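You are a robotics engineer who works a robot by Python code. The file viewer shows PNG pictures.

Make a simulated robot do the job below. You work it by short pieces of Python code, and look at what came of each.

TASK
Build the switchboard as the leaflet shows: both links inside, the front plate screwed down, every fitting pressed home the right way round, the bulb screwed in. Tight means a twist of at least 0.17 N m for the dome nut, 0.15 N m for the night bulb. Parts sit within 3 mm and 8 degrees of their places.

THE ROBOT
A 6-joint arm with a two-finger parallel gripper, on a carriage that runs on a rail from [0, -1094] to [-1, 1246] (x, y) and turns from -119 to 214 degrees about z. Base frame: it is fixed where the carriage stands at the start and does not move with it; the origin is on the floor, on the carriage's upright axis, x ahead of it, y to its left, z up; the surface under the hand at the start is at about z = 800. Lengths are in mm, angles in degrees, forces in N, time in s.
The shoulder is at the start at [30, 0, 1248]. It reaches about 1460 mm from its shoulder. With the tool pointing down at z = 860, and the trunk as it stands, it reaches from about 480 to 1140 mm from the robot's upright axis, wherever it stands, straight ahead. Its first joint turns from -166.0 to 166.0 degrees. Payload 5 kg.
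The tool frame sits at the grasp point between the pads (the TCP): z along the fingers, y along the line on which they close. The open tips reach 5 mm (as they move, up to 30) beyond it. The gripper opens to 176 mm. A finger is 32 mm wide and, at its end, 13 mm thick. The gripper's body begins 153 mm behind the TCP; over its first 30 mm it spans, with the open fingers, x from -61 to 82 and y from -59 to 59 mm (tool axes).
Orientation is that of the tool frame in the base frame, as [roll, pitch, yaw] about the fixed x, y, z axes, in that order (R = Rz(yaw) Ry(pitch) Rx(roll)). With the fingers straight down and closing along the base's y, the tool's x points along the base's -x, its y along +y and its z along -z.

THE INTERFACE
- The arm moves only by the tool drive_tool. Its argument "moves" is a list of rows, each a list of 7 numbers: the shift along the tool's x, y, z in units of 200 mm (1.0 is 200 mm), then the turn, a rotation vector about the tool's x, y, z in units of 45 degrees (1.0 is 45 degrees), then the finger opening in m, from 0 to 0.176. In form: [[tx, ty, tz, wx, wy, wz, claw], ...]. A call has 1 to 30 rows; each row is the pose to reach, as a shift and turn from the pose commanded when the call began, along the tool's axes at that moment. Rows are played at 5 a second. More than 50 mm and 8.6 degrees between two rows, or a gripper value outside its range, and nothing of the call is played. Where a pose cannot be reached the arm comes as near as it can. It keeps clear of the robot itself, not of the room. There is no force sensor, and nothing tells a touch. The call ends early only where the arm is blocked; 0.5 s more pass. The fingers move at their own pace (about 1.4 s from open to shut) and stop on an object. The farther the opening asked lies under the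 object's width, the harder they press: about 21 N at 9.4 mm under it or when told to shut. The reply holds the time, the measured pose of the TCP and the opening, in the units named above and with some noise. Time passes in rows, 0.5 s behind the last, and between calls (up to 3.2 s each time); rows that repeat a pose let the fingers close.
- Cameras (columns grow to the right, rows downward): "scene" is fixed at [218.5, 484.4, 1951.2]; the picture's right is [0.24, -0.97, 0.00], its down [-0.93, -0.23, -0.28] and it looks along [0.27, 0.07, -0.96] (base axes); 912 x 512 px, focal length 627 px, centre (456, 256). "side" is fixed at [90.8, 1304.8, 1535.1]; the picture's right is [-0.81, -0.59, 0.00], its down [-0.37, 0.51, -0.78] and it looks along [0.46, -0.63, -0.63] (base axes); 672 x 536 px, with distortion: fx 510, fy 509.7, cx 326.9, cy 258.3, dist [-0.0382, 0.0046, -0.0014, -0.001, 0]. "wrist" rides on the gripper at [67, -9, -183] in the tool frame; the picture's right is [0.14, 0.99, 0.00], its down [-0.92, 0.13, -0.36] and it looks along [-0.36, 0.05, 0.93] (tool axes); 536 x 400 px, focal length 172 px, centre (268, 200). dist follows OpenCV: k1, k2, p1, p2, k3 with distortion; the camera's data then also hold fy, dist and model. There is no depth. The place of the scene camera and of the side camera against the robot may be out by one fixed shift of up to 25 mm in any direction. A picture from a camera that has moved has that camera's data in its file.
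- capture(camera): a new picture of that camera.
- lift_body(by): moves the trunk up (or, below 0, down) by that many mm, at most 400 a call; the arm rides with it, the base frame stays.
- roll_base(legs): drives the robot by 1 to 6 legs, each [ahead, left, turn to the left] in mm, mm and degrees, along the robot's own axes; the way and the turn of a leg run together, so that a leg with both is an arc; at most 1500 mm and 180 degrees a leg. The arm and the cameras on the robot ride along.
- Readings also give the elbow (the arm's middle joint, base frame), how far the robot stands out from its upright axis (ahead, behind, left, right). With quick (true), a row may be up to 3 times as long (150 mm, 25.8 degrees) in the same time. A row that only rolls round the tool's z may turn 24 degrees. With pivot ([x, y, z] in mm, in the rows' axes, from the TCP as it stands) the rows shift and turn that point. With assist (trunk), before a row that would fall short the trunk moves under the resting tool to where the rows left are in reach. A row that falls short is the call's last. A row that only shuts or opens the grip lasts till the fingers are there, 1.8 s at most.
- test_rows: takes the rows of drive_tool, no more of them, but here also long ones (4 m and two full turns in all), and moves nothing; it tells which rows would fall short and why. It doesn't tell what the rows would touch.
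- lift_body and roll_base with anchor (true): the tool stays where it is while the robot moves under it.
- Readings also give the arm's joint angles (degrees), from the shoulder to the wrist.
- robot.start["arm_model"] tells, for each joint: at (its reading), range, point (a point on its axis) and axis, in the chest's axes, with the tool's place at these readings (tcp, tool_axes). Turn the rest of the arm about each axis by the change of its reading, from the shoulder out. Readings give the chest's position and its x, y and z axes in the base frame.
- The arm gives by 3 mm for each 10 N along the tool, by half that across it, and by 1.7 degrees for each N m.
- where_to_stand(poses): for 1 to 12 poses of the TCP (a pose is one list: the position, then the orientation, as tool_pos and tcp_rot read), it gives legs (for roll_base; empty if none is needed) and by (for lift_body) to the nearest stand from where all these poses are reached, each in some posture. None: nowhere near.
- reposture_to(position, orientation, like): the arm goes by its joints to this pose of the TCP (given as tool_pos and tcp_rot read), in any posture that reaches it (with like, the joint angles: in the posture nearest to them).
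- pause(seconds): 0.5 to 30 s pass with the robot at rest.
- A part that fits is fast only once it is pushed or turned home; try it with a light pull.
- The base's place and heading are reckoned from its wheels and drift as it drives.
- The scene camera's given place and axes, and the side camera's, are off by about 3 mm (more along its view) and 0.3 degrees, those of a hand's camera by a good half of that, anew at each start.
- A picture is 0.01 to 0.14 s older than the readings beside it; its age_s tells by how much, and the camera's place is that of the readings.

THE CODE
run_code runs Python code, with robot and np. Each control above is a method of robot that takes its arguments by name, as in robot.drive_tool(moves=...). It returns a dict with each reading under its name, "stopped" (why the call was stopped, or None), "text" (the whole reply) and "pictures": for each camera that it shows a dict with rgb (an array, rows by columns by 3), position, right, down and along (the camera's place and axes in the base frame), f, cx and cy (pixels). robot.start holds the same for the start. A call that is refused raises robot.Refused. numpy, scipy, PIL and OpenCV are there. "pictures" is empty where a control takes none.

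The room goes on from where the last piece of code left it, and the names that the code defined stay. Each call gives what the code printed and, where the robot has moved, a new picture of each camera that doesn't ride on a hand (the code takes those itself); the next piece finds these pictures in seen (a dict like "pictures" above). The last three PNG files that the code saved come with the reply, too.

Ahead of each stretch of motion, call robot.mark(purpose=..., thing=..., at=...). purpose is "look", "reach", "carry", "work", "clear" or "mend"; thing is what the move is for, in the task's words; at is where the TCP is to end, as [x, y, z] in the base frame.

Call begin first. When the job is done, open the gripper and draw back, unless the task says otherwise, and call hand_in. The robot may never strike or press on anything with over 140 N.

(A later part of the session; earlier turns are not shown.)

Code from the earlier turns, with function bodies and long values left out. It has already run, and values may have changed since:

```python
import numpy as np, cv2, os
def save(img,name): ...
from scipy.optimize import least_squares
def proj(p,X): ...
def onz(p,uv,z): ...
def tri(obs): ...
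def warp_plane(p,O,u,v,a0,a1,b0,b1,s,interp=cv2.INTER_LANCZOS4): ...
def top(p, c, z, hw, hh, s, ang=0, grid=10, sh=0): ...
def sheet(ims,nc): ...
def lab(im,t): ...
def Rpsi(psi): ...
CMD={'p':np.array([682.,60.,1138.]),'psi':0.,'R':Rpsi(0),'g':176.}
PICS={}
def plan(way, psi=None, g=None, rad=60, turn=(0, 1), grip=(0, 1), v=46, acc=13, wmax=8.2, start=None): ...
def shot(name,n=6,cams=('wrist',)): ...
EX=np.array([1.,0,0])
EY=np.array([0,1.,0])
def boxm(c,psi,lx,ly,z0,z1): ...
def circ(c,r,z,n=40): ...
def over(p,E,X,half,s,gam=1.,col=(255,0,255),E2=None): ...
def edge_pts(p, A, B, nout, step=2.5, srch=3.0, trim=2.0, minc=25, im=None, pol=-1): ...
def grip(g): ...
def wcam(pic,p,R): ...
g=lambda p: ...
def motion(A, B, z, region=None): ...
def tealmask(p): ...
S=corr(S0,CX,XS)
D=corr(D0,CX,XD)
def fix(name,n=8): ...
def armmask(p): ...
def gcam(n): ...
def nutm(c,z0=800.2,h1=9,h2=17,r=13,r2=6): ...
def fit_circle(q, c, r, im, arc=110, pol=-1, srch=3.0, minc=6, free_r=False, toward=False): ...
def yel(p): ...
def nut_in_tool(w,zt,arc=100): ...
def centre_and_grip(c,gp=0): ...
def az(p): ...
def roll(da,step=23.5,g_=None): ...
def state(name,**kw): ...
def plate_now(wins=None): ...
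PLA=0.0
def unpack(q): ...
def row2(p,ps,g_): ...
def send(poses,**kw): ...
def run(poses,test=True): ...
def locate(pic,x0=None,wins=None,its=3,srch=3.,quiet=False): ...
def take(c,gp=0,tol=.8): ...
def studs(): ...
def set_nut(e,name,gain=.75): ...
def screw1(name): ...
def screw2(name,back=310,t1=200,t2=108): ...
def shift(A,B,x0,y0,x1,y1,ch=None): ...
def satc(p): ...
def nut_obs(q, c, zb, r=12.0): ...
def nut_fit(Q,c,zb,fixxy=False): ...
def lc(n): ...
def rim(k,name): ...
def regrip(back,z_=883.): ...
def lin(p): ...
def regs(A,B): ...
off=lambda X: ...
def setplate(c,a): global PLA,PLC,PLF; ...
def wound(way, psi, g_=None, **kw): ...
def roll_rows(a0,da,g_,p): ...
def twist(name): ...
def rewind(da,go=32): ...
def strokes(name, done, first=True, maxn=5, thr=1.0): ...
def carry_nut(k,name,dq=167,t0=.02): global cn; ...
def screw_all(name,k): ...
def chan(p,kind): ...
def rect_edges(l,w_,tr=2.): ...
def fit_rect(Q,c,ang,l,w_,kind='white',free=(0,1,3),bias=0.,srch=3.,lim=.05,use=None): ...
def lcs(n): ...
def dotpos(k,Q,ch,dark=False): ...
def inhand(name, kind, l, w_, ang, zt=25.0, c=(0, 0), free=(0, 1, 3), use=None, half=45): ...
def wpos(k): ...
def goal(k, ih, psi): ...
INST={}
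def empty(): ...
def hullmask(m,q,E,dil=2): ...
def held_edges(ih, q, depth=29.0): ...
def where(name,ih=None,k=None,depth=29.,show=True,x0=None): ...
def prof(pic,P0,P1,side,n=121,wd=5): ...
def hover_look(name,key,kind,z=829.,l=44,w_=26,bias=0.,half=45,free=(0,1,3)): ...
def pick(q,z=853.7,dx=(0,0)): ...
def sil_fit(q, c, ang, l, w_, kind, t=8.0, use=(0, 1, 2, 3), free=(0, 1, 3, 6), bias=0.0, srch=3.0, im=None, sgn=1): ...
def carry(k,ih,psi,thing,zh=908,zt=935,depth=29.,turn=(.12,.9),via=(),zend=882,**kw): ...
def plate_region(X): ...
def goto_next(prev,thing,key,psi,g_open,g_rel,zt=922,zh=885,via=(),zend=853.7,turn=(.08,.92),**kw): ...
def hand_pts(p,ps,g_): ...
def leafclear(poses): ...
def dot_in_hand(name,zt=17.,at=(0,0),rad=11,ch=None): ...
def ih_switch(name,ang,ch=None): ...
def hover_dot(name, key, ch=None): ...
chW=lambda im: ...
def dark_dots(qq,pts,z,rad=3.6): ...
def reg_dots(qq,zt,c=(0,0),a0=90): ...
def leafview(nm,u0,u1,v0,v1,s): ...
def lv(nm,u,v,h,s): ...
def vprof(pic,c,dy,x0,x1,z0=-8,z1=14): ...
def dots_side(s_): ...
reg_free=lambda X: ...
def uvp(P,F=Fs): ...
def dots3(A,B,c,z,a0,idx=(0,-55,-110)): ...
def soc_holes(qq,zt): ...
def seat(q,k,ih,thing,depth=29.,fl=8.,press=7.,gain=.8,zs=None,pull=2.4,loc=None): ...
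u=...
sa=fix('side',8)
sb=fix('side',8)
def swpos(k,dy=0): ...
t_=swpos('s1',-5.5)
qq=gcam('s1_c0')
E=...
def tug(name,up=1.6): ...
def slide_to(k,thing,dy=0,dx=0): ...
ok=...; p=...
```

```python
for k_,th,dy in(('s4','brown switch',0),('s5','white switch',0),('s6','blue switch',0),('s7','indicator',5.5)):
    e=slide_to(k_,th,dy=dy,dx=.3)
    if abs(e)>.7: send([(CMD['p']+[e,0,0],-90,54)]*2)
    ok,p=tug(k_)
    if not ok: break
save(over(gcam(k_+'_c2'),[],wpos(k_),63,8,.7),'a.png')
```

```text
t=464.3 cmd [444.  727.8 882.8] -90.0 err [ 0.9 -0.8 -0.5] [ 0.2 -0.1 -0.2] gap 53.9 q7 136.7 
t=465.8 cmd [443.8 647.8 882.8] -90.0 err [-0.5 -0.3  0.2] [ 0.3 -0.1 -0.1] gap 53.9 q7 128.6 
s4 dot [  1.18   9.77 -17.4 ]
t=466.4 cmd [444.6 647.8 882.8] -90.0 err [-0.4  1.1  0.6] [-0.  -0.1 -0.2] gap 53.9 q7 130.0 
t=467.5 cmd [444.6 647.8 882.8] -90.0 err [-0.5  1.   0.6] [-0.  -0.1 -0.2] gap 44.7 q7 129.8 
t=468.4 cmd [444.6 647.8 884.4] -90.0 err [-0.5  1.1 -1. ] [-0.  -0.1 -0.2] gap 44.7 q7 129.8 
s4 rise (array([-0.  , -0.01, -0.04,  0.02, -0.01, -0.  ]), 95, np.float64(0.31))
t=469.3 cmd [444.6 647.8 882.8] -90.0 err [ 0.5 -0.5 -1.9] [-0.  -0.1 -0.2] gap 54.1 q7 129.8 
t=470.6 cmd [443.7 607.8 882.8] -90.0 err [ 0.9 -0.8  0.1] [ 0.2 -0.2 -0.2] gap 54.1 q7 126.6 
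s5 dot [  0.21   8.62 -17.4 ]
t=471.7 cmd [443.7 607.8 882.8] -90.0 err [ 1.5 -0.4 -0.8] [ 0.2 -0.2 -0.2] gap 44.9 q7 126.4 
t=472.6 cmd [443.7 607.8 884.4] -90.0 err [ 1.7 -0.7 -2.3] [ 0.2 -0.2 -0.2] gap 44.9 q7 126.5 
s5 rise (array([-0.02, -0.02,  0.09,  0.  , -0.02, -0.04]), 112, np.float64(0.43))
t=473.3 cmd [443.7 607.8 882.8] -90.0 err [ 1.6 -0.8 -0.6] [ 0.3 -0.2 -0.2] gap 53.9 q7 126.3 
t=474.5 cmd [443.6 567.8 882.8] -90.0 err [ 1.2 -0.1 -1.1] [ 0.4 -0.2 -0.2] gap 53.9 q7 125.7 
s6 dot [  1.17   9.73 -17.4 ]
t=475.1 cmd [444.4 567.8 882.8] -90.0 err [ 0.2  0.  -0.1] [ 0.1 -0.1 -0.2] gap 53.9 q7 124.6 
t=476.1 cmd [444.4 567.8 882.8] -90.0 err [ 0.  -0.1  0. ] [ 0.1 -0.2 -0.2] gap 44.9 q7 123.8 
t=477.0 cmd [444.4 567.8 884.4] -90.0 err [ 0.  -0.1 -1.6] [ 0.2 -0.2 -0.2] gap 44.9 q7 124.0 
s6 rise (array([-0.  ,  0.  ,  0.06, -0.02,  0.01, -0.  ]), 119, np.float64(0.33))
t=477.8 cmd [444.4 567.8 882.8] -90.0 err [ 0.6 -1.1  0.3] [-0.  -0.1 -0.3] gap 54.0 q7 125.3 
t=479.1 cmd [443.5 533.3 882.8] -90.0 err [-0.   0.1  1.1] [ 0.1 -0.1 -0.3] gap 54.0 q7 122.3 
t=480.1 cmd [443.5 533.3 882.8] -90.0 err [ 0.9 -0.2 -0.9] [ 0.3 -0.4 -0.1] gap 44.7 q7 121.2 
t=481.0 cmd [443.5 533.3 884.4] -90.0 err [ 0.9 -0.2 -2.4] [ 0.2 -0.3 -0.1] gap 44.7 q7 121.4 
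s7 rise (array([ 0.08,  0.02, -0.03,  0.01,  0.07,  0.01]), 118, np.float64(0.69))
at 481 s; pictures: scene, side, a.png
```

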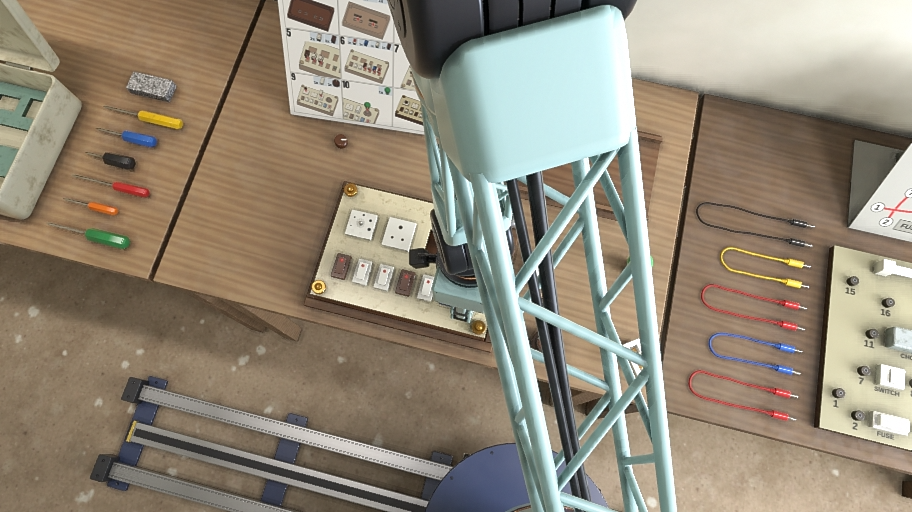

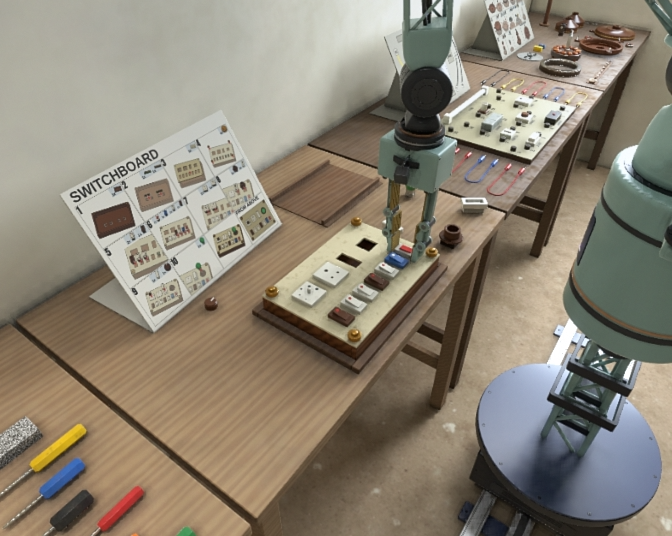

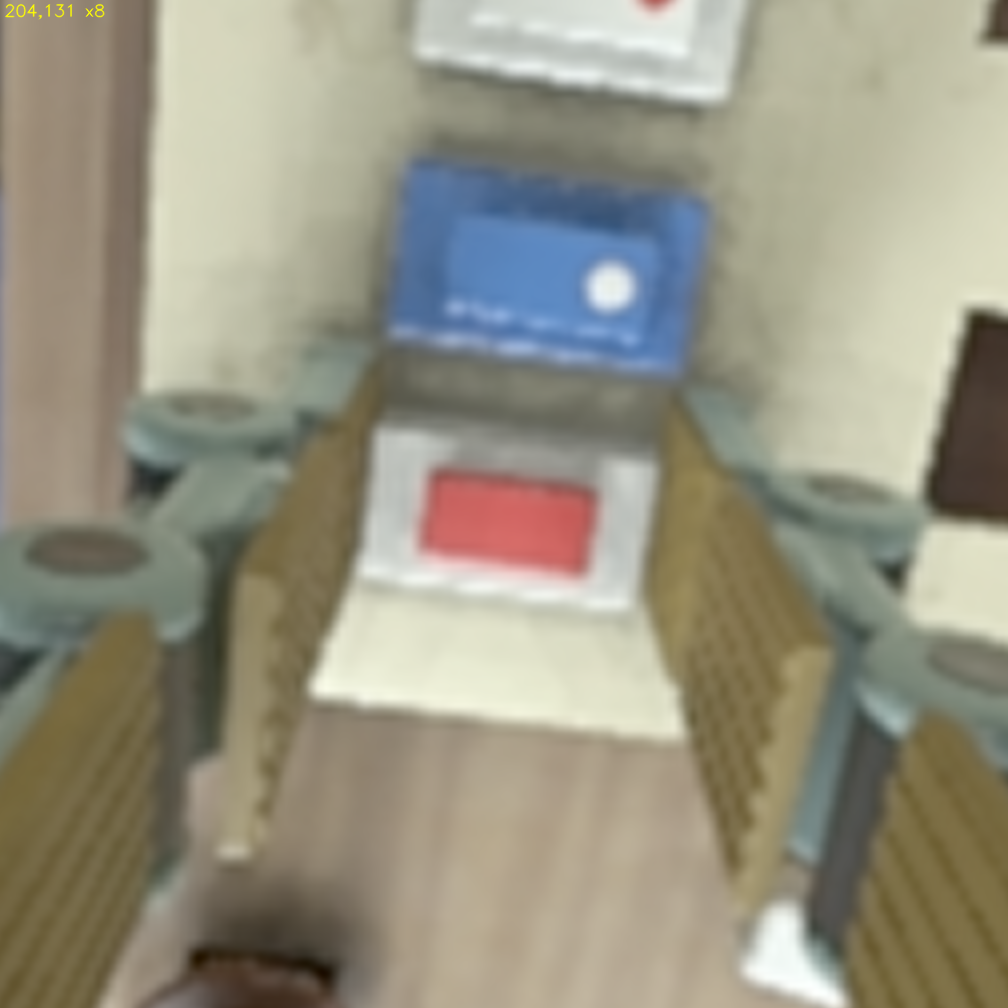

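```python
p=CMD['p'].copy()
robot.mark(purpose='clear',thing='indicator',at=[443.5,533,910])
r=send([(np.r_[p[:2],882.8],-90,0),(np.r_[p[:2],882.8],-90,54)])
robot.mark(purpose='mend',thing='regulator',at=[529,755.3,882.3])
r=run(plan([[p[0],p[1],912],[529,755.3,912],[529,755.3,882.3]],g=60,rad=25,grip=(.3,.6)))
shot('reg_x0',4); rd=reg_dots(wcam(PICS['reg_x0'],np.zeros(3),Rpsi(0)),24.5); print(rd)
if np.abs(rd[0][:2]).max()<1.6:
    r=grip(0); shot('reg_x1',4); rd=reg_dots(wcam(PICS['reg_x1'],np.zeros(3),Rpsi(0)),24.5); print(rd)
    del INST['reg']; ih=np.array([rd[0][0],0,-24.5,90,48,48.])
    r=run(plan([[529,755.3,910]],v=12,acc=6))
    q=where('reg_h2',ih,'reg'); print(reg_dots(wcam(PICS['reg_h2'],np.zeros(3),Rpsi(0)),24.5))
    X=wpos('reg')+[0,12,10]; E=boxm(wpos('reg'),PLA,44.3,44.5,849.2,849.2)
    save(np.hstack([over(q,[],X,28,11,.6),over(q,E,X,28,11,.6,E2=held_edges(ih,q))]),'b.png')
```

```text
t=482.0 cmd [443.5 533.3 882.8] -90.0 err [ 0.2 -0.7 -2. ] [ 0.3 -0.3 -0.1] gap 53.8 q7 121.3 
t=484.5 cmd [529.  755.3 882.3] -90.0 err [0.5 0.3 1.1] [-0.3  0.  -0.2] gap 60.1 q7 134.3 
(array([-0.04,  0.22, 18.32, 90.72, 55.05]), np.float64(0.08))
t=485.4 cmd [529.  755.3 882.3] -90.0 err [0.7 0.3 0.6] [-0.1  0.  -0.1] gap 48.8 q7 133.4 
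(array([-0.04,  0.54, 18.39, 89.96, 55.81]), np.float64(0.25))
t=486.7 cmd [529.  755.3 910. ] -90.0 err [0.1 0.6 0.3] [-0.3 -0.1 -0.2] gap 48.8 q7 134.3 
located [ 0.01 -0.89 -0.2  -0.19 -0.07 -0.17] 45 0.22
   true tcp [529.01 754.41 909.8 ] twist -0.17
   part foot [529.07 754.27 856.3 ] top [529.03 754.37 885.3 ] -> move by [ 0.46 -1.41] turn by 0.04
(array([-0.04,  0.33, 18.36, 89.95, 55.47]), np.float64(0.09))
at 487 s; pictures: scene, side, a.png, b.png
```

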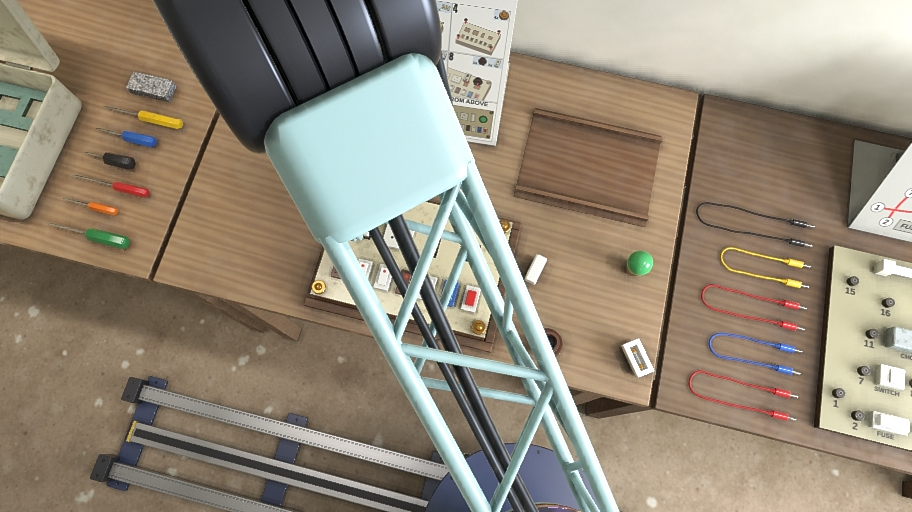

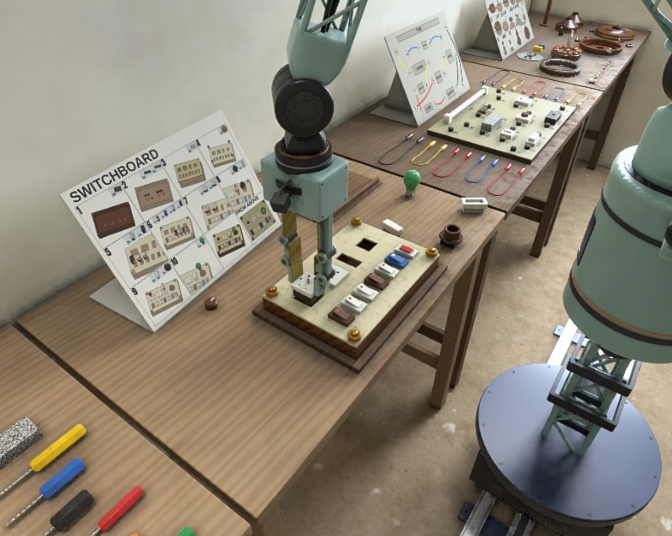

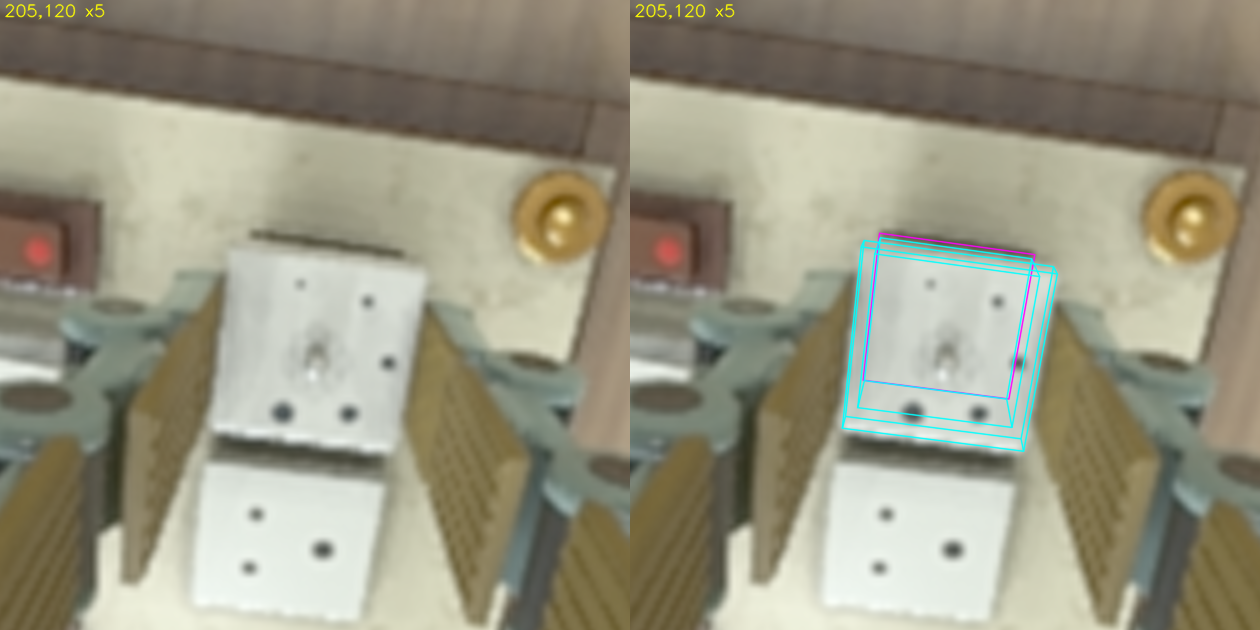

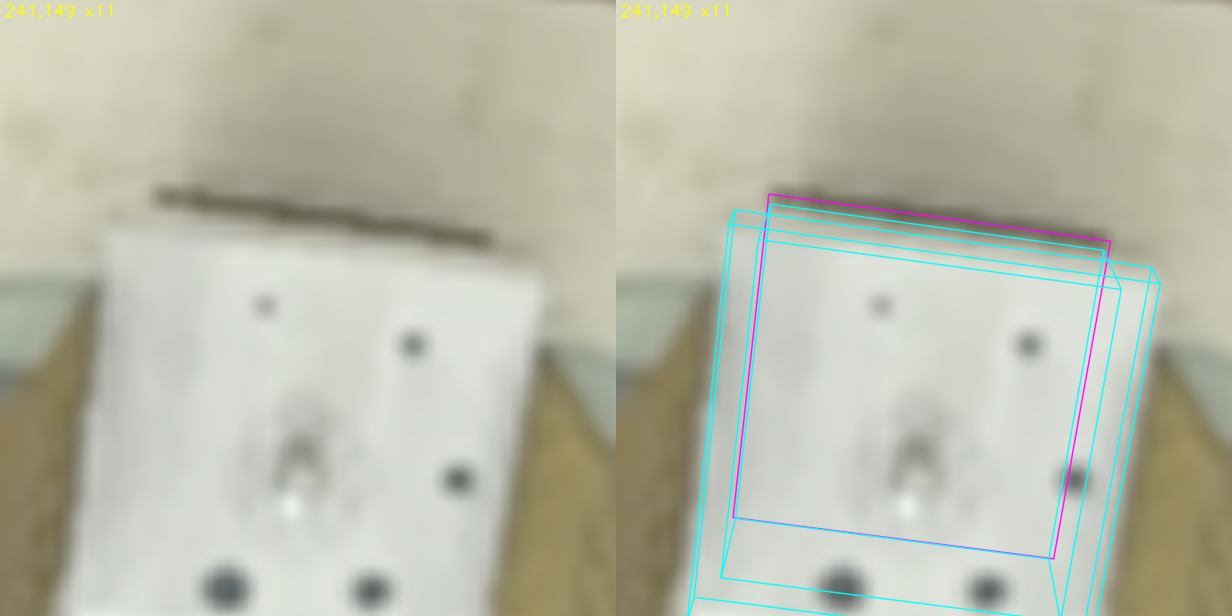

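```python
m=motion(PICS['reg_h'],PICS['reg_h2'],849.2,region=lambda X:plate_region(X)&(X[:,1]>715)); print(m)
cs=wpos('soc'); H=dark_dots(q,[cs[:2]+d_ for d_ in([12.3,0],[-10,9.7],[-10,-9.7])],857.3,rad=3.6); print('socket holes seen at',(H-cs[:2]-np.array([[12.3,0],[-10,9.7],[-10,-9.7]])).round(2))
p=np.array([529.2,755.0,910.])
robot.mark(purpose='work',thing='regulator',at=[529.2,755,882])
r=send([(np.r_[p[:2],z_],-90,0) for z_ in(908,905,901,897)])
assert r['tool_pos'][2]-897<2.6
r=send([(np.r_[p[:2],z_],-90,0) for z_ in(892,887,882,878,876,876,876)])
shot('reg_p5',5); sa=fix('side',8); print('depth against the grip picture',motion(PICS['reg_x1'],PICS['reg_p5'],850,region=plate_region))
r=send([(np.r_[p[:2],z_],-90,0) for z_ in(879,881.5,883,883.9,883.9,883.9,883.9)])
shot('reg_t5',5); sb=fix('side',8)
print(motion(PICS['reg_p5'],PICS['reg_t5'],850,region=plate_region),shift(sa,sb,292,283,313,306))
```

```text
(array([ 1.33, -0.74,  1.7 ,  0.98,  1.31,  0.15]), 27, np.float64(1.43))
socket holes seen at [[-0.21  0.11]
 [ 0.    0.3 ]
 [-0.15  0.18]]
t=487.9 cmd [529.2 755.  897. ] -90.0 err [ 2.1 -0.7 -1. ] [-0.3  0.  -0.2] gap 48.8 q7 134.0 
t=489.4 cmd [529.2 755.  876. ] -90.0 err [0.4 0.2 6.4] [-0.2  0.  -0.2] gap 48.8 q7 133.8 
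depth against the grip picture (array([ 0.19,  0.02,  0.03,  0.04,  0.14, -0.09]), 61, np.float64(1.15))
t=490.9 cmd [529.2 755.  883.9] -90.0 err [ 0.4  0.2 -1.5] [-0.2  0.  -0.2] gap 48.8 q7 133.9 
(array([-0.08,  0.22, -0.84, -0.52,  0.02,  0.1 ]), 59, np.float64(1.66)) (array([ 0.  , -0.01,  1.  , -0.27]), np.float64(1.3))
at 491 s; pictures: scene, side
```

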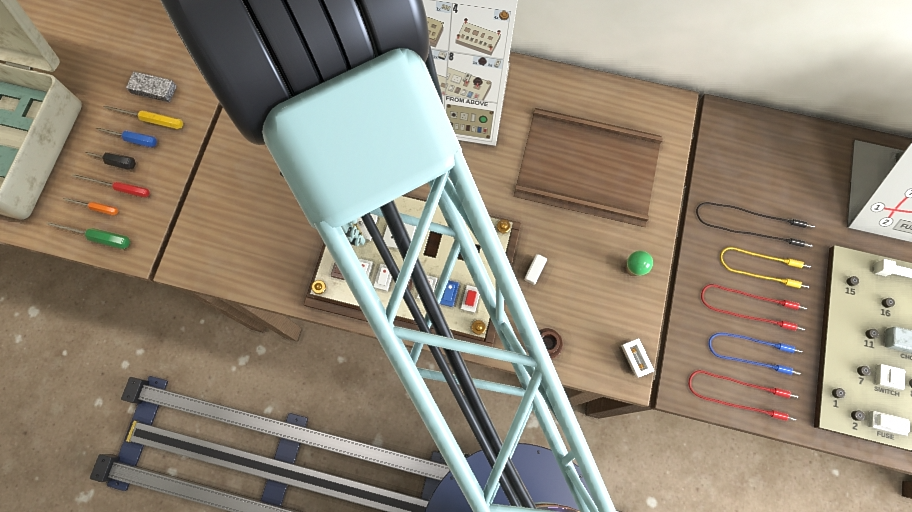

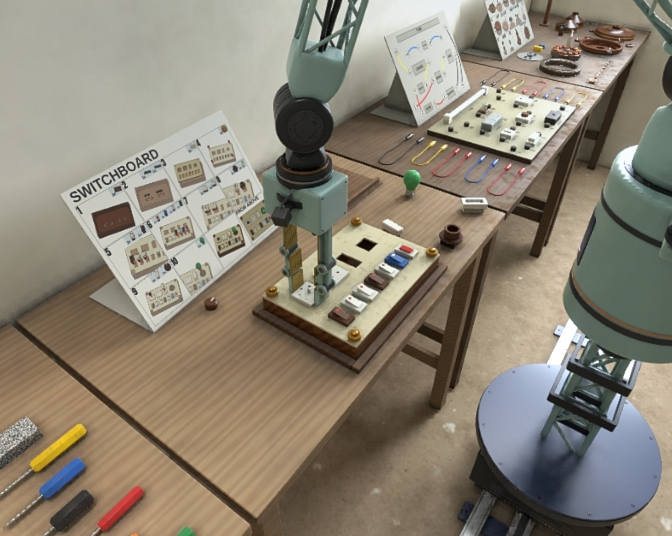

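```python
INST['reg']=(48,48,20)
names=['s7_c0','s6_c0','s5_c0','s4_c0','soc_h2','s6_h']
ims=[]
for nm in names:
    qq=gcam(nm); print(nm,qq['position'].round(0),proj(qq,[[406,375,815]]).round(0))
    ims.append(over(qq,[],[406,375,818],20,10,.5))
save(sheet(ims,3),'a.png')
ims=[]
for nm in ['n3_g','n4_g','n1_g','n2_g','lg_p','lg_h','pl_p','s2_h','s3_h','s7_h','s5_h','afterroll']:
    qq=gcam(nm); uv=proj(qq,[[406,375,815]])[0]; print(nm,qq['position'].round(0),uv.round(0))
    if 20<uv[0]<516 and 20<uv[1]<300: ims.append(lab(over(qq,[],[406,375,818],25,8,.5),'            '+nm))
save(sheet(ims,3),'b.png')
```

```text
s7_c0 [ 433.  601. 1066.] [[236. 262.]]
s6_c0 [ 434.  635. 1065.] [[234. 278.]]
s5_c0 [ 434.  675. 1065.] [[233. 292.]]
s4_c0 [ 433.  715. 1065.] [[232. 307.]]
soc_h2 [ 520.  748. 1092.] [[196. 302.]]
s6_h [ 434.  633. 1088.] [[237. 266.]]
n3_g [ 460.  234. 1016.] [411. 105.]
n4_g [ 393.  377. 1017.] [256. 128.]
n1_g [ 570.  292. 1016.] [364. 234.]
n2_g [ 441.  306. 1017.] [337. 140.]
lg_p [ 490.  516. 1036.] [378. -17.]
lg_h [ 653.  528. 1067.] [ 481. -126.]
pl_p [ 454.  633. 1068.] [57. 56.]
s2_h [ 453.  657. 1090.] [ 361. -188.]
s3_h [ 454.  617. 1090.] [ 349. -118.]
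s7_h [ 376.  516. 1090.] [172. 140.]
s5_h [ 511.  615. 1090.] [393. 215.]
afterroll [ 412.  861. 1122.] [ 79. 256.]
at 491 s; pictures: a.png, b.png
```

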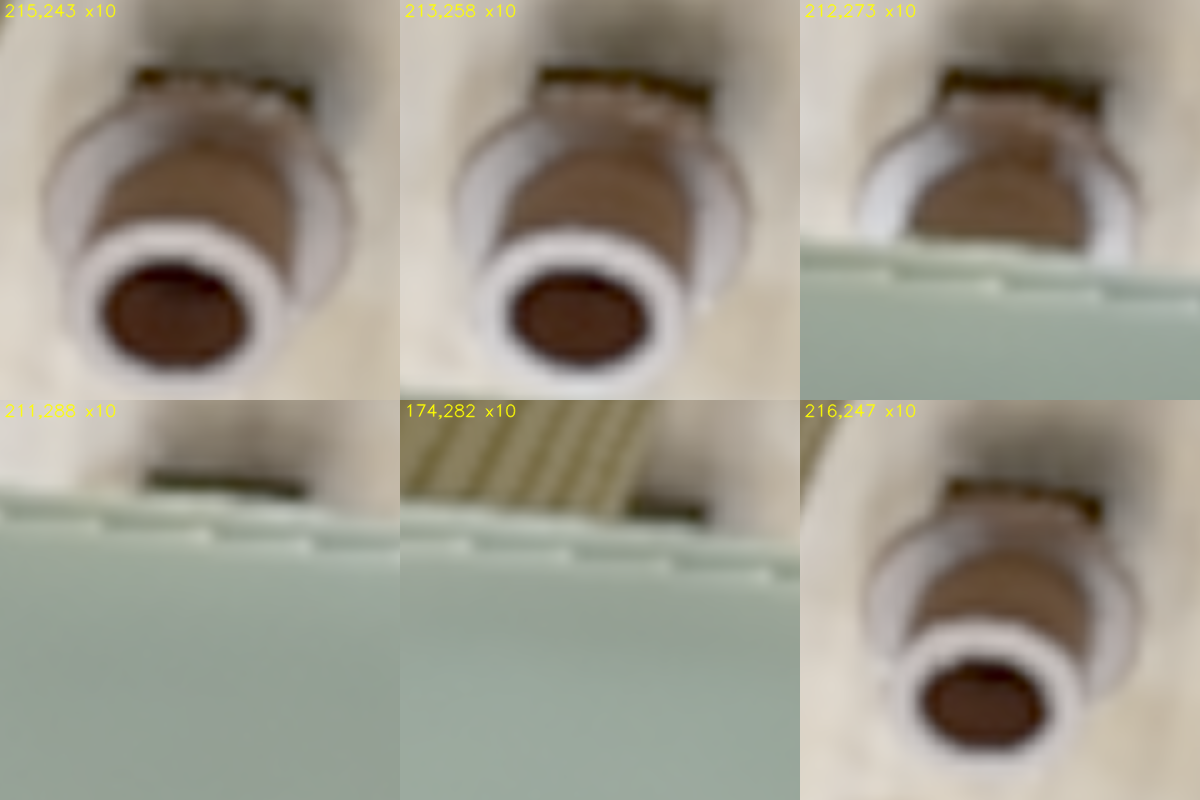

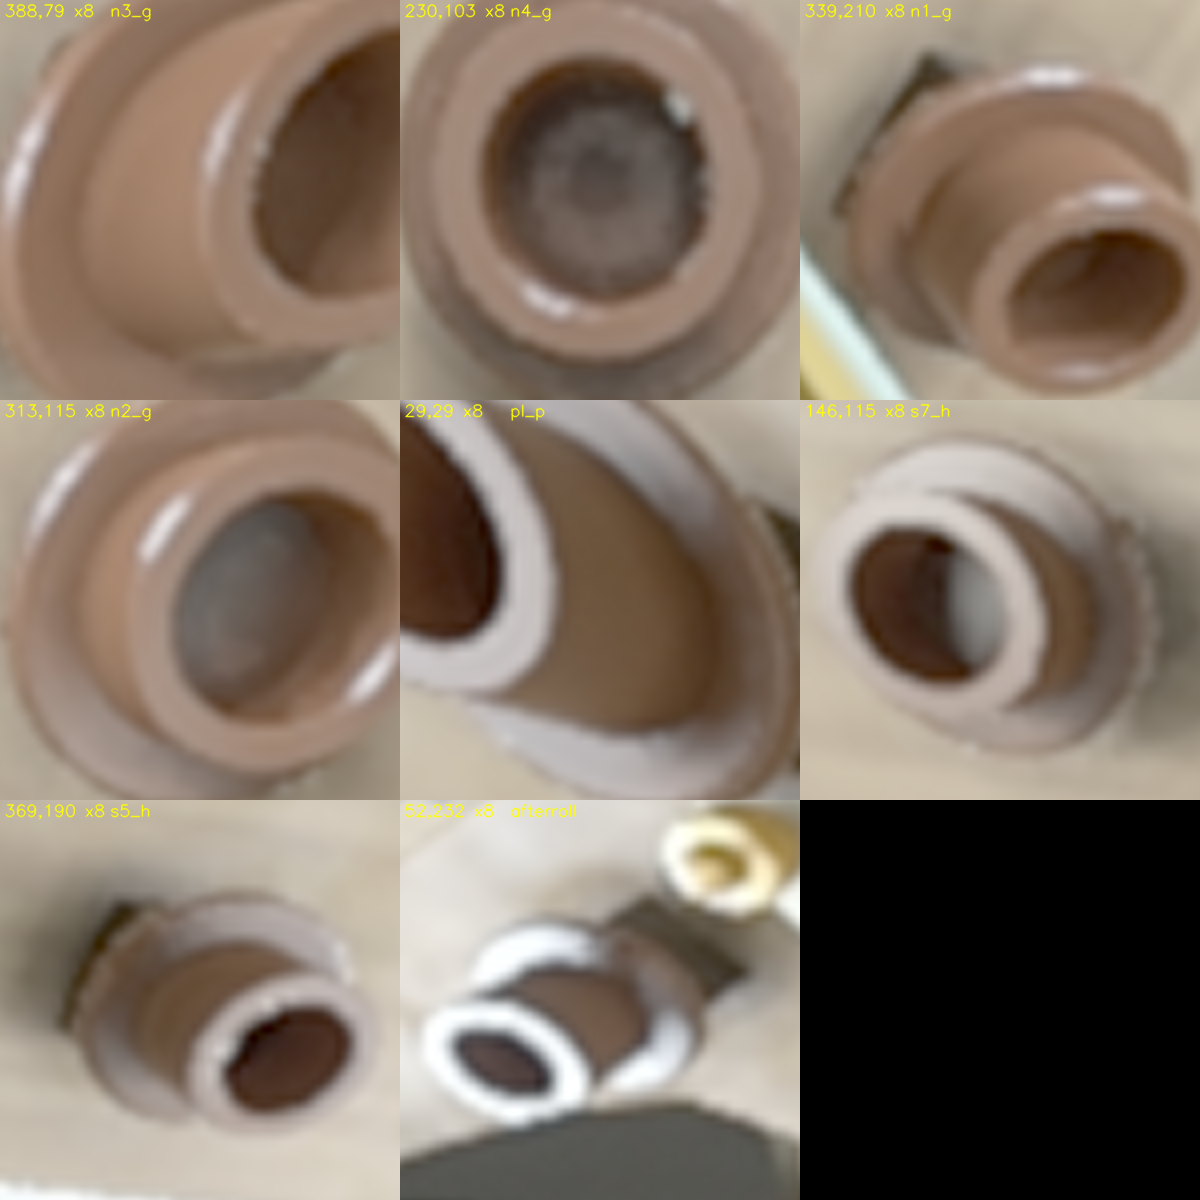

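```python
def foot_edge(qq,c,ang,side,h=17.):
    a=np.radians(ang+side); n3=np.array([np.cos(a),np.sin(a),0]); t3=np.array([-n3[1],n3[0],0]); m_=np.array([c[0],c[1],800.2])+h*n3
    qq={k:v for k,v in qq.items() if k!='mask'}; im=-np.log(qq['rgb'].mean(2)+10)*100
    for it in range(3):
        t,U,N=edge_pts(qq,m_-14*t3,m_+14*t3,n3,step=1.,srch=2.5,trim=.3,minc=6,im=im)
        if len(t)<6: return None
        P=np.array([onz(qq,u_,800.2) for u_ in U]); s_=(P-m_)@t3; d_=(P-m_)@n3
        f=least_squares(lambda y:(y[0]+y[1]*s_-d_)/.3,[0,0],loss='cauchy').x
        m_=m_+f[0]*n3; a-=np.arctan(f[1]); n3=np.array([np.cos(a),np.sin(a),0]); t3=np.array([-n3[1],n3[0],0])
    return round(np.degrees(a)-side,2),m_[:2].round(1),len(t)
for nm,side in [('s7_c0',90),('s7_c1',90),('s6_c0',90),('s6_c1',90),('s6_h',90),('s6_p',90),('s5_c0',90),('s5_c1',90),('s4_c0',90),('s5_h',90),('s5_p',90),('pl_p',90),('pl_p2',90),('afterroll',90),('n1_g',0),('n1_c',0)]:
    print(nm,foot_edge(gcam(nm),(406,375),0,side))
save(np.hstack([top(g(gcam(n_)) if isinstance(g(gcam(n_)),dict) else gcam(n_),(406,375),800.2,40,40,5) for n_ in('s6_c0','pl_p','n1_g')]),'a.png')
qq=gcam('n4_g'); 
for z_ in(844,):
    print(fit_circle(qq,[406,375,z_],12.5,qq['rgb'].mean(2),arc=180,pol=1,free_r=True))
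ims=[]
for nm in('n4_g','n2_g','n1_g','s6_c0','pl_p','s7_h'):
    qq=gcam(nm); E=circ([406,375,844],17.5)+circ([406,375,844],12.5)+circ([406,375,824],27)+circ([406,375,820],27) if isinstance(circ([0,0,0],1),list) else [circ([406,375,844],17.5),circ([406,375,844],12.5),circ([406,375,824],27),circ([406,375,820],27)]
    ims.append(over(qq,E+boxm((406,375),0,34,34,800.2,800.2),[406,375,826],40 if nm[0] in 'np' else 25,5 if nm[0] in 'np' else 8,.6))
save(sheet(ims,3),'b.png')
```

```text
s7_c0 (np.float64(-1.72), array([406. , 390.8]), 15)
s7_c1 (np.float64(-3.61), array([406. , 392.1]), 15)
s6_c0 (np.float64(1.9), array([406. , 391.4]), 15)
s6_c1 (np.float64(-2.44), array([406. , 390.5]), 14)
s6_h (np.float64(-0.95), array([406. , 389.7]), 14)
s6_p (np.float64(1.81), array([406. , 389.5]), 14)
s5_c0 (np.float64(1.67), array([406., 391.]), 14)
s5_c1 (np.float64(2.58), array([406. , 391.2]), 14)
s4_c0 (np.float64(0.65), array([406. , 389.3]), 13)
s5_h (np.float64(-6.35), array([406. , 391.9]), 15)
s5_p (np.float64(-4.7), array([406., 391.]), 16)
pl_p (np.float64(-0.78), array([406., 392.]), 27)
pl_p2 (np.float64(-1.28), array([406. , 391.6]), 28)
afterroll (np.float64(1.63), array([406., 391.]), 9)
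n1_g (np.float64(-5.86), array([421.8, 375. ]), 19)
n1_c (np.float64(-4.76), array([422.3, 375. ]), 19)
(array([405.47780954, 373.66286575, 844.        ]), np.float64(13.284126188587598), 73, np.float64(0.3818747263680022))
Traceback (most recent call last):
  File "code162", line 19, in <module>
    qq=gcam(nm); E=circ([406,375,844],17.5)+circ([406,375,844],12.5)+circ([406,375,824],27)+circ([406,375,820],27) if isinstance(circ([0,0,0],1),list) else [circ([406,375,844],17.5),circ([406,375,844],12.5),circ([406,375,824],27),circ([406,375,820],27)]
                                                                                                                                 ~~~~^^^^^^^^^^^
TypeError: circ() missing 1 required positional argument: 'z'
at 491 s; pictures: a.png
```

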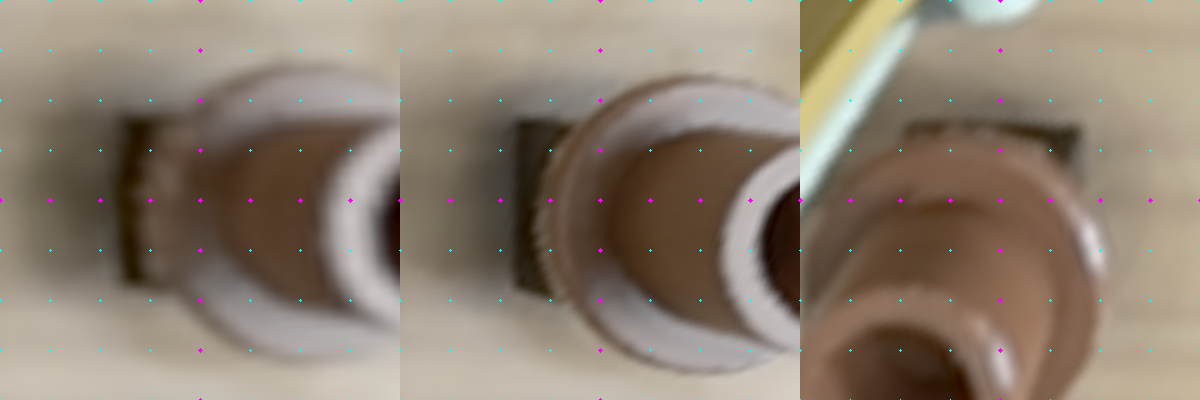

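```python
res={0:[],90:[],180:[],270:[]}; stack={k:[] for k in res}
for nm,pc in PICS.items():
    if pc.get('cam')!='wrist': continue
    qq=gcam(nm); hm=tealmask(pc)
    for side in res:
        a=np.radians(side); n3=np.array([np.cos(a),np.sin(a),0]); t3=np.array([-n3[1],n3[0],0]); m_=np.array([405.3,374.3,800.2])+17*n3; v_=qq['position']-m_
        if v_@n3/v_[2]<.62 or (m_-qq['position'])@qq['along']<30: continue
        U=proj(qq,[m_-18*t3,m_,m_+18*t3,m_+n3])
        if not((U[:,0]>8).all() and (U[:,0]<528).all() and (U[:,1]>8).all() and (U[:,1]<330).all()): continue
        if not hm[U[:,1].astype(int),U[:,0].astype(int)].all(): continue
        if side==90 and (qq['position'][1]>720 and qq['position'][0]>440): continue
        o=foot_edge(qq,(405.3,374.3),-1.5,side)
        if o is None: continue
        sc_=np.sqrt(abs(np.linalg.det(np.array([(U[2]-U[0])/36,U[3]-U[1]]))))
        res[side].append((nm,o[0],o[2],round(sc_,2),qq['position'].round(0).tolist()))
        im=warp_plane(qq,np.r_[o[1],800.2],t3,n3,-26,26,-12,8,10,cv2.INTER_CUBIC); stack[side].append((sc_,im/np.percentile(im,90)))
for side in res:
    print(side,len(res[side]))
    for t_ in sorted(res[side],key=lambda t:-t[3])[:16]: print('  ',t_)
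    if res[side]:
        A=np.array([t_[1] for t_ in res[side]]); W=np.array([t_[3]**3 for t_ in res[side]]); print('  mean',(A@W/W.sum()).round(2),'median',np.median(A))
ims=[]
for side in res:
    if stack[side]:
        W=np.array([s_[0]**3 for s_ in stack[side]]); im=sum(w_*s_[1] for w_,s_ in zip(W,stack[side]))/W.sum(); im=np.clip(im,0,1)**.6*255; im[80,::6]=(255,0,255); ims.append(cv2.resize(im,None,fx=2,fy=2))
save(np.vstack(ims),'a.png')
```

```text
0 6
   ('n1_c', np.float64(-4.89), 19, np.float64(0.66), [569.0, 292.0, 1017.0])
   ('n1_r2', np.float64(2.76), 13, np.float64(0.45), [621.0, 560.0, 1065.0])
   ('n1_d', np.float64(3.86), 13, np.float64(0.43), [646.0, 537.0, 1070.0])
   ('n1_d2', np.float64(4.0), 13, np.float64(0.43), [646.0, 537.0, 1070.0])
   ('n1_g4', np.float64(1.24), 13, np.float64(0.43), [645.0, 538.0, 1067.0])
   ('n1_p', np.float64(2.19), 12, np.float64(0.42), [645.0, 536.0, 1079.0])
  mean -0.39 median 2.4749999999999996
90 26
   ('pl_p', np.float64(-0.78), 27, np.float64(0.87), [454.0, 633.0, 1068.0])
   ('s1_i', np.float64(0.24), 17, np.float64(0.72), [376.0, 756.0, 1078.0])
   ('s1_h', np.float64(1.82), 20, np.float64(0.69), [377.0, 757.0, 1089.0])
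   ('n1_t4', np.float64(-2.72), 18, np.float64(0.64), [553.0, 558.0, 1065.0])
   ('n1_r', np.float64(-3.41), 18, np.float64(0.57), [571.0, 564.0, 1065.0])
   ('n1_t7', np.float64(-2.75), 16, np.float64(0.57), [571.0, 565.0, 1065.0])
   ('n1_t5', np.float64(-2.6), 18, np.float64(0.56), [571.0, 566.0, 1064.0])
   ('s5_p', np.float64(-4.66), 16, np.float64(0.55), [512.0, 615.0, 1064.0])
   ('s5_t', np.float64(-5.2), 16, np.float64(0.55), [512.0, 615.0, 1064.0])
   ('n4_s6', np.float64(-27.09), 6, np.float64(0.51), [380.0, 566.0, 1065.0])
   ('n4_r', np.float64(1.55), 15, np.float64(0.51), [395.0, 569.0, 1065.0])
   ('s5_h', np.float64(-6.39), 15, np.float64(0.51), [511.0, 615.0, 1090.0])
   ('s7_c0', np.float64(-1.7), 15, np.float64(0.49), [433.0, 601.0, 1066.0])
   ('s7_c1', np.float64(-3.61), 15, np.float64(0.49), [433.0, 601.0, 1065.0])
   ('s7_c2', np.float64(-1.73), 15, np.float64(0.49), [433.0, 601.0, 1065.0])
   ('s6_p', np.float64(1.91), 14, np.float64(0.46), [435.0, 634.0, 1064.0])
  mean -1.9 median -0.675
180 0
270 0
at 491 s; pictures: a.png
```

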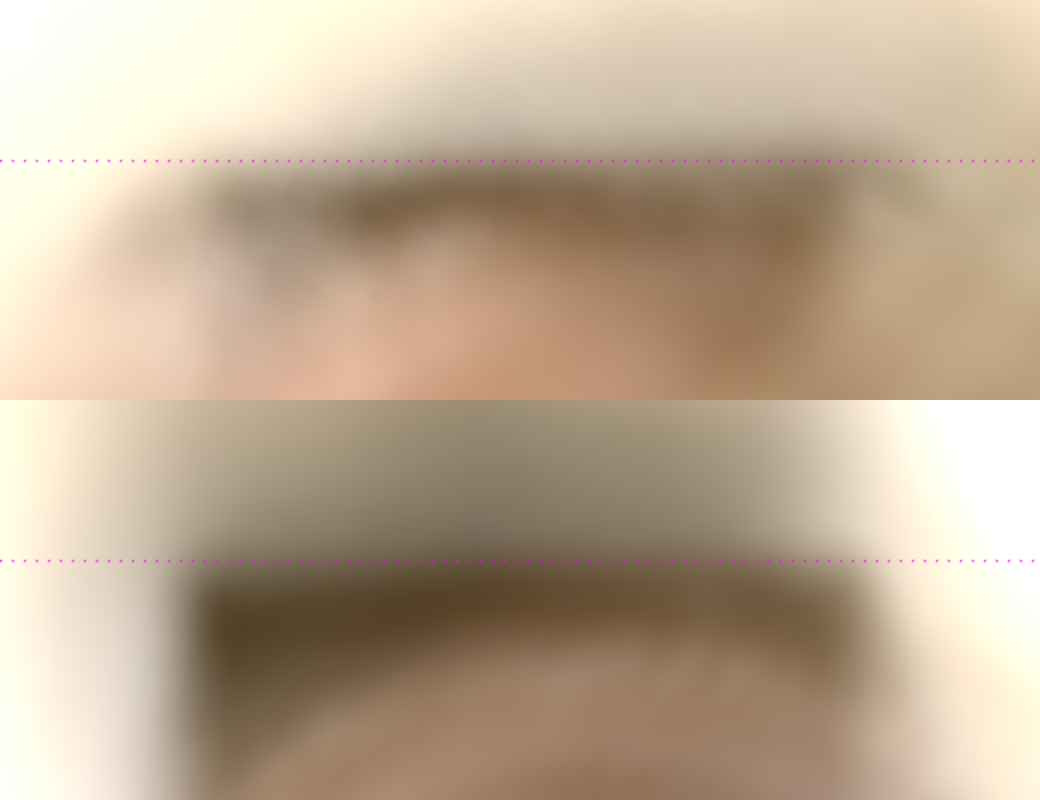

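```python
Q=[gcam(n_) for n_ in('n4_g','n2_g','n1_g','n3_g','s6_c0','pl_p','s7_h','s5_h')]
out=[]
for qq in Q:
    im=qq['rgb'][...,1]
    try:
        o=fit_circle(qq,[405.5,374,845],13.,im,arc=180,pol=1,free_r=True,srch=4); out.append((qq,proj(qq,[o[0]])[0])); print(o[0].round(1),round(o[1],2),o[2:],qq['position'].round(0))
    except Exception as ex: print('x')
Xc,er=tri(out); print(Xc,er)
ims=[]
for nm in('n4_g','n2_g','n1_g','s6_c0','pl_p','s7_h'):
    qq=gcam(nm); E=circ(Xc,18.5,Xc[2])+circ(Xc,13,Xc[2])+circ(Xc,28,825)+circ(Xc,28,821)
    ims.append(over(qq,E+boxm(Xc,-.7,34,34,800.2,800.2),[406,375,828],40 if nm[0] in 'np' else 25,5 if nm[0] in 'np' else 8,.6))
save(sheet(ims,3),'b.png')
ims=[]
for nm,pc in PICS.items():
    if pc.get('cam')!='wrist' or not nm.endswith('_g'): continue
    qq=gcam(nm); X=np.array([420,215.5,825.]); U=proj(qq,[X,X+EX,X+EY])
    if (X-qq['position'])@qq['along']>30 and 30<U[0,0]<506 and 30<U[0,1]<280 and abs(np.linalg.det(U[1:]-U[0]))**.5>.45: print(nm); ims.append(over(qq,[],X,42,5,.8))
ims+=[over(S,[],X,30,7,.8),over(D,[],X,21,10,.8)]
save(sheet(ims,3),'a.png')
```

```text
[405.4 373.7 845. ] 13.21 (73, np.float64(0.37596086654889554)) [ 393.  377. 1017.]
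[406.2 374.  845. ] 13.31 (73, np.float64(0.3345382390506091)) [ 441.  306. 1017.]
[405.2 376.  845. ] 15.69 (73, np.float64(1.42593406068441)) [ 570.  292. 1016.]
[406.3 372.8 845. ] 13.2 (71, np.float64(0.45276003065564924)) [ 460.  234. 1016.]
[406.1 377.9 845. ] 12.76 (73, np.float64(0.16376918033943963)) [ 434.  635. 1065.]
[405.5 378.7 845. ] 13.4 (73, np.float64(0.3074996464804498)) [ 454.  633. 1068.]
[405.2 376.6 845. ] 13.27 (73, np.float64(0.29476066270983764)) [ 376.  516. 1090.]
[406.3 376.5 845. ] 12.93 (73, np.float64(0.3250762627273778)) [ 511.  615. 1090.]
[405.41537671 375.06529009 843.0128533 ] [array([-0.07,  1.66]), array([ 0.5 , -0.17]), array([-0.75, -1.67]), array([ 0.92, -0.22]), array([-0.29,  0.21]), array([-1.31,  0.19]), array([-0.31, -0.06]), array([-0.34, -0.  ])]
n1_g
n2_g
n3_g
at 491 s; pictures: b.png, a.png
```

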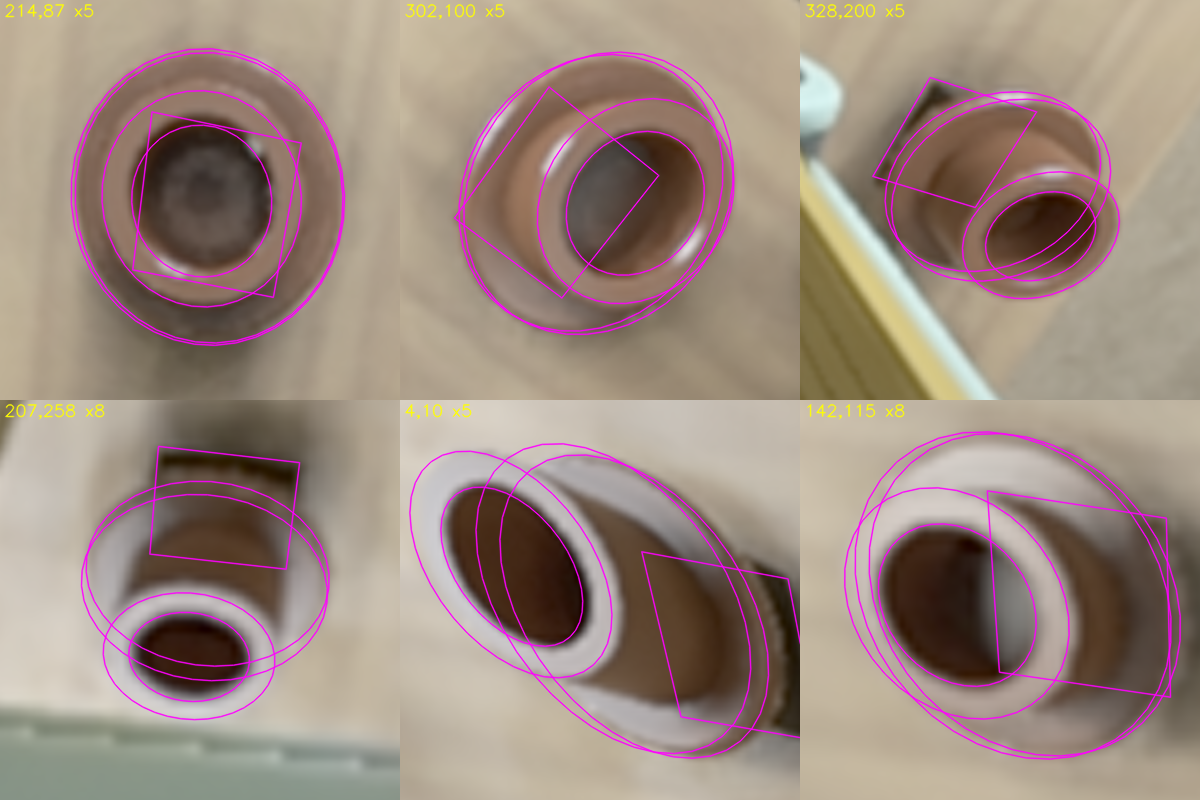

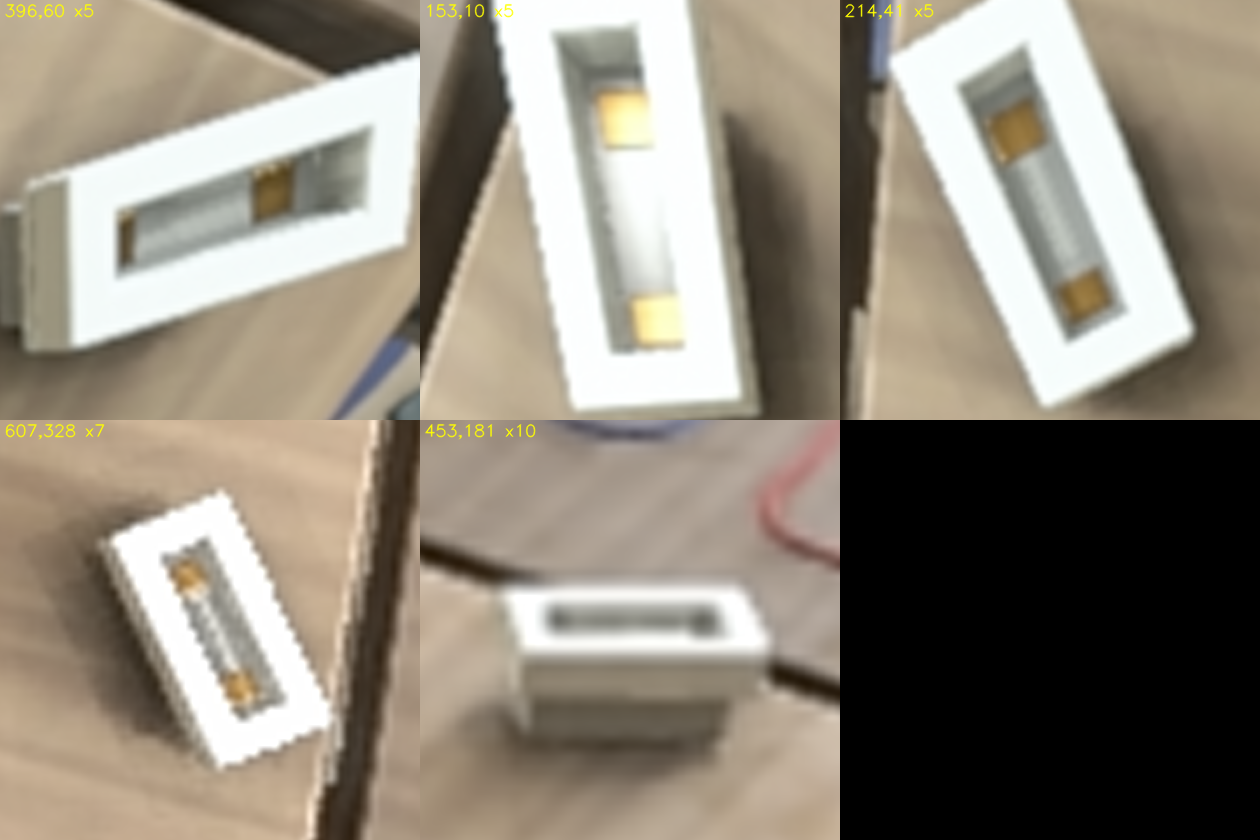

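```python
Q=[gcam(n_) for n_ in('n1_g','n2_g','n3_g')]+[S,D]
xx,n,e=fit_rect(Q,np.array([419.9,215.5,830.]),36,60,30,'white',free=(0,1,2,3,4,5),bias=.5,lim=5); print(xx.round(2),n,e)
FBx=xx.copy()
ims=[]
for qq in Q:
    E=boxm(xx,xx[3],xx[4],xx[5],xx[2],818)+boxm(xx,xx[3],50,22,818,800.2)+boxm(xx,xx[3],44,14,xx[2],xx[2])
    h_=50 if qq['cam']=='wrist' else 25
    ims.append(over(qq,E,np.r_[xx[:2],820],h_,200/h_,.8))
save(sheet(ims,3),'a.png')
ims=[]
for nm,pc in PICS.items():
    if pc.get('cam')!='wrist': continue
    qq=gcam(nm); X=np.array([536,424,815.]); U=proj(qq,[X,X+EX,X+EY]); v_=qq['position']-X
    if (X-qq['position'])@qq['along']>30 and 30<U[0,0]<506 and 30<U[0,1]<270 and tealmask(pc)[int(U[0,1]),int(U[0,0])]:
        ims.append((abs(np.linalg.det(U[1:]-U[0]))**.5*np.hypot(*v_[:2])/v_[2],nm,qq['position'].round(0)))
ims.sort(key=lambda t:-t[0]); print(ims[:14])
def pose(p,psi): return [float(v) for v in p]+[180.,0.,float((psi+180+180)%360-180)]
for PP in ([pose([420,215.5,855],-54),pose([420,215.5,935],-54),pose([406,375,860],-90),pose([406,375,940],-90),pose([698,853,835],-90),pose([698,853,920],-90),pose([529,617,885],-90)],):
    print(robot.where_to_stand(poses=PP)['text'])
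```

```text
[419.8  215.4  830.02  35.86  60.8   31.12] 506 0.54
[(np.float64(0.9703461410937511), 'pl_g', array([ 799.,  330., 1023.])), (np.float64(0.9001544688746043), 'n2_t4', array([ 331.,  783., 1065.])), (np.float64(0.8989425109763216), 'n2_c2', array([ 454.,  830., 1067.])), (np.float64(0.8838150309088366), 's1_t', array([ 376.,  756., 1064.])), (np.float64(0.8821337047097153), 's1_p', array([ 376.,  756., 1064.])), (np.float64(0.8187014002538984), 'pl_h', array([ 801.,  330., 1044.])), (np.float64(0.8037914205427533), 's1_i', array([ 376.,  756., 1078.])), (np.float64(0.7764415225966663), 'pl_l', array([ 799.,  331., 1050.])), (np.float64(0.750445914351056), 's1_h', array([ 377.,  757., 1089.])), (np.float64(0.7253455701367005), 'n3_c', array([ 459.,  234., 1016.])), (np.float64(0.7193289701989031), 'n3_g', array([ 460.,  234., 1016.])), (np.float64(0.6843534566050374), 'pl_s', array([ 454.,  633., 1051.])), (np.float64(0.6730859070451185), 'n4_c', array([ 392.,  377., 1016.])), (np.float64(0.6708463236155938), 'n4_g', array([ 393.,  377., 1017.]))]
legs: [[-1.0, 376.9, 0.0]]
by: 0.0
at 491 s; pictures: scene, side, a.png
```

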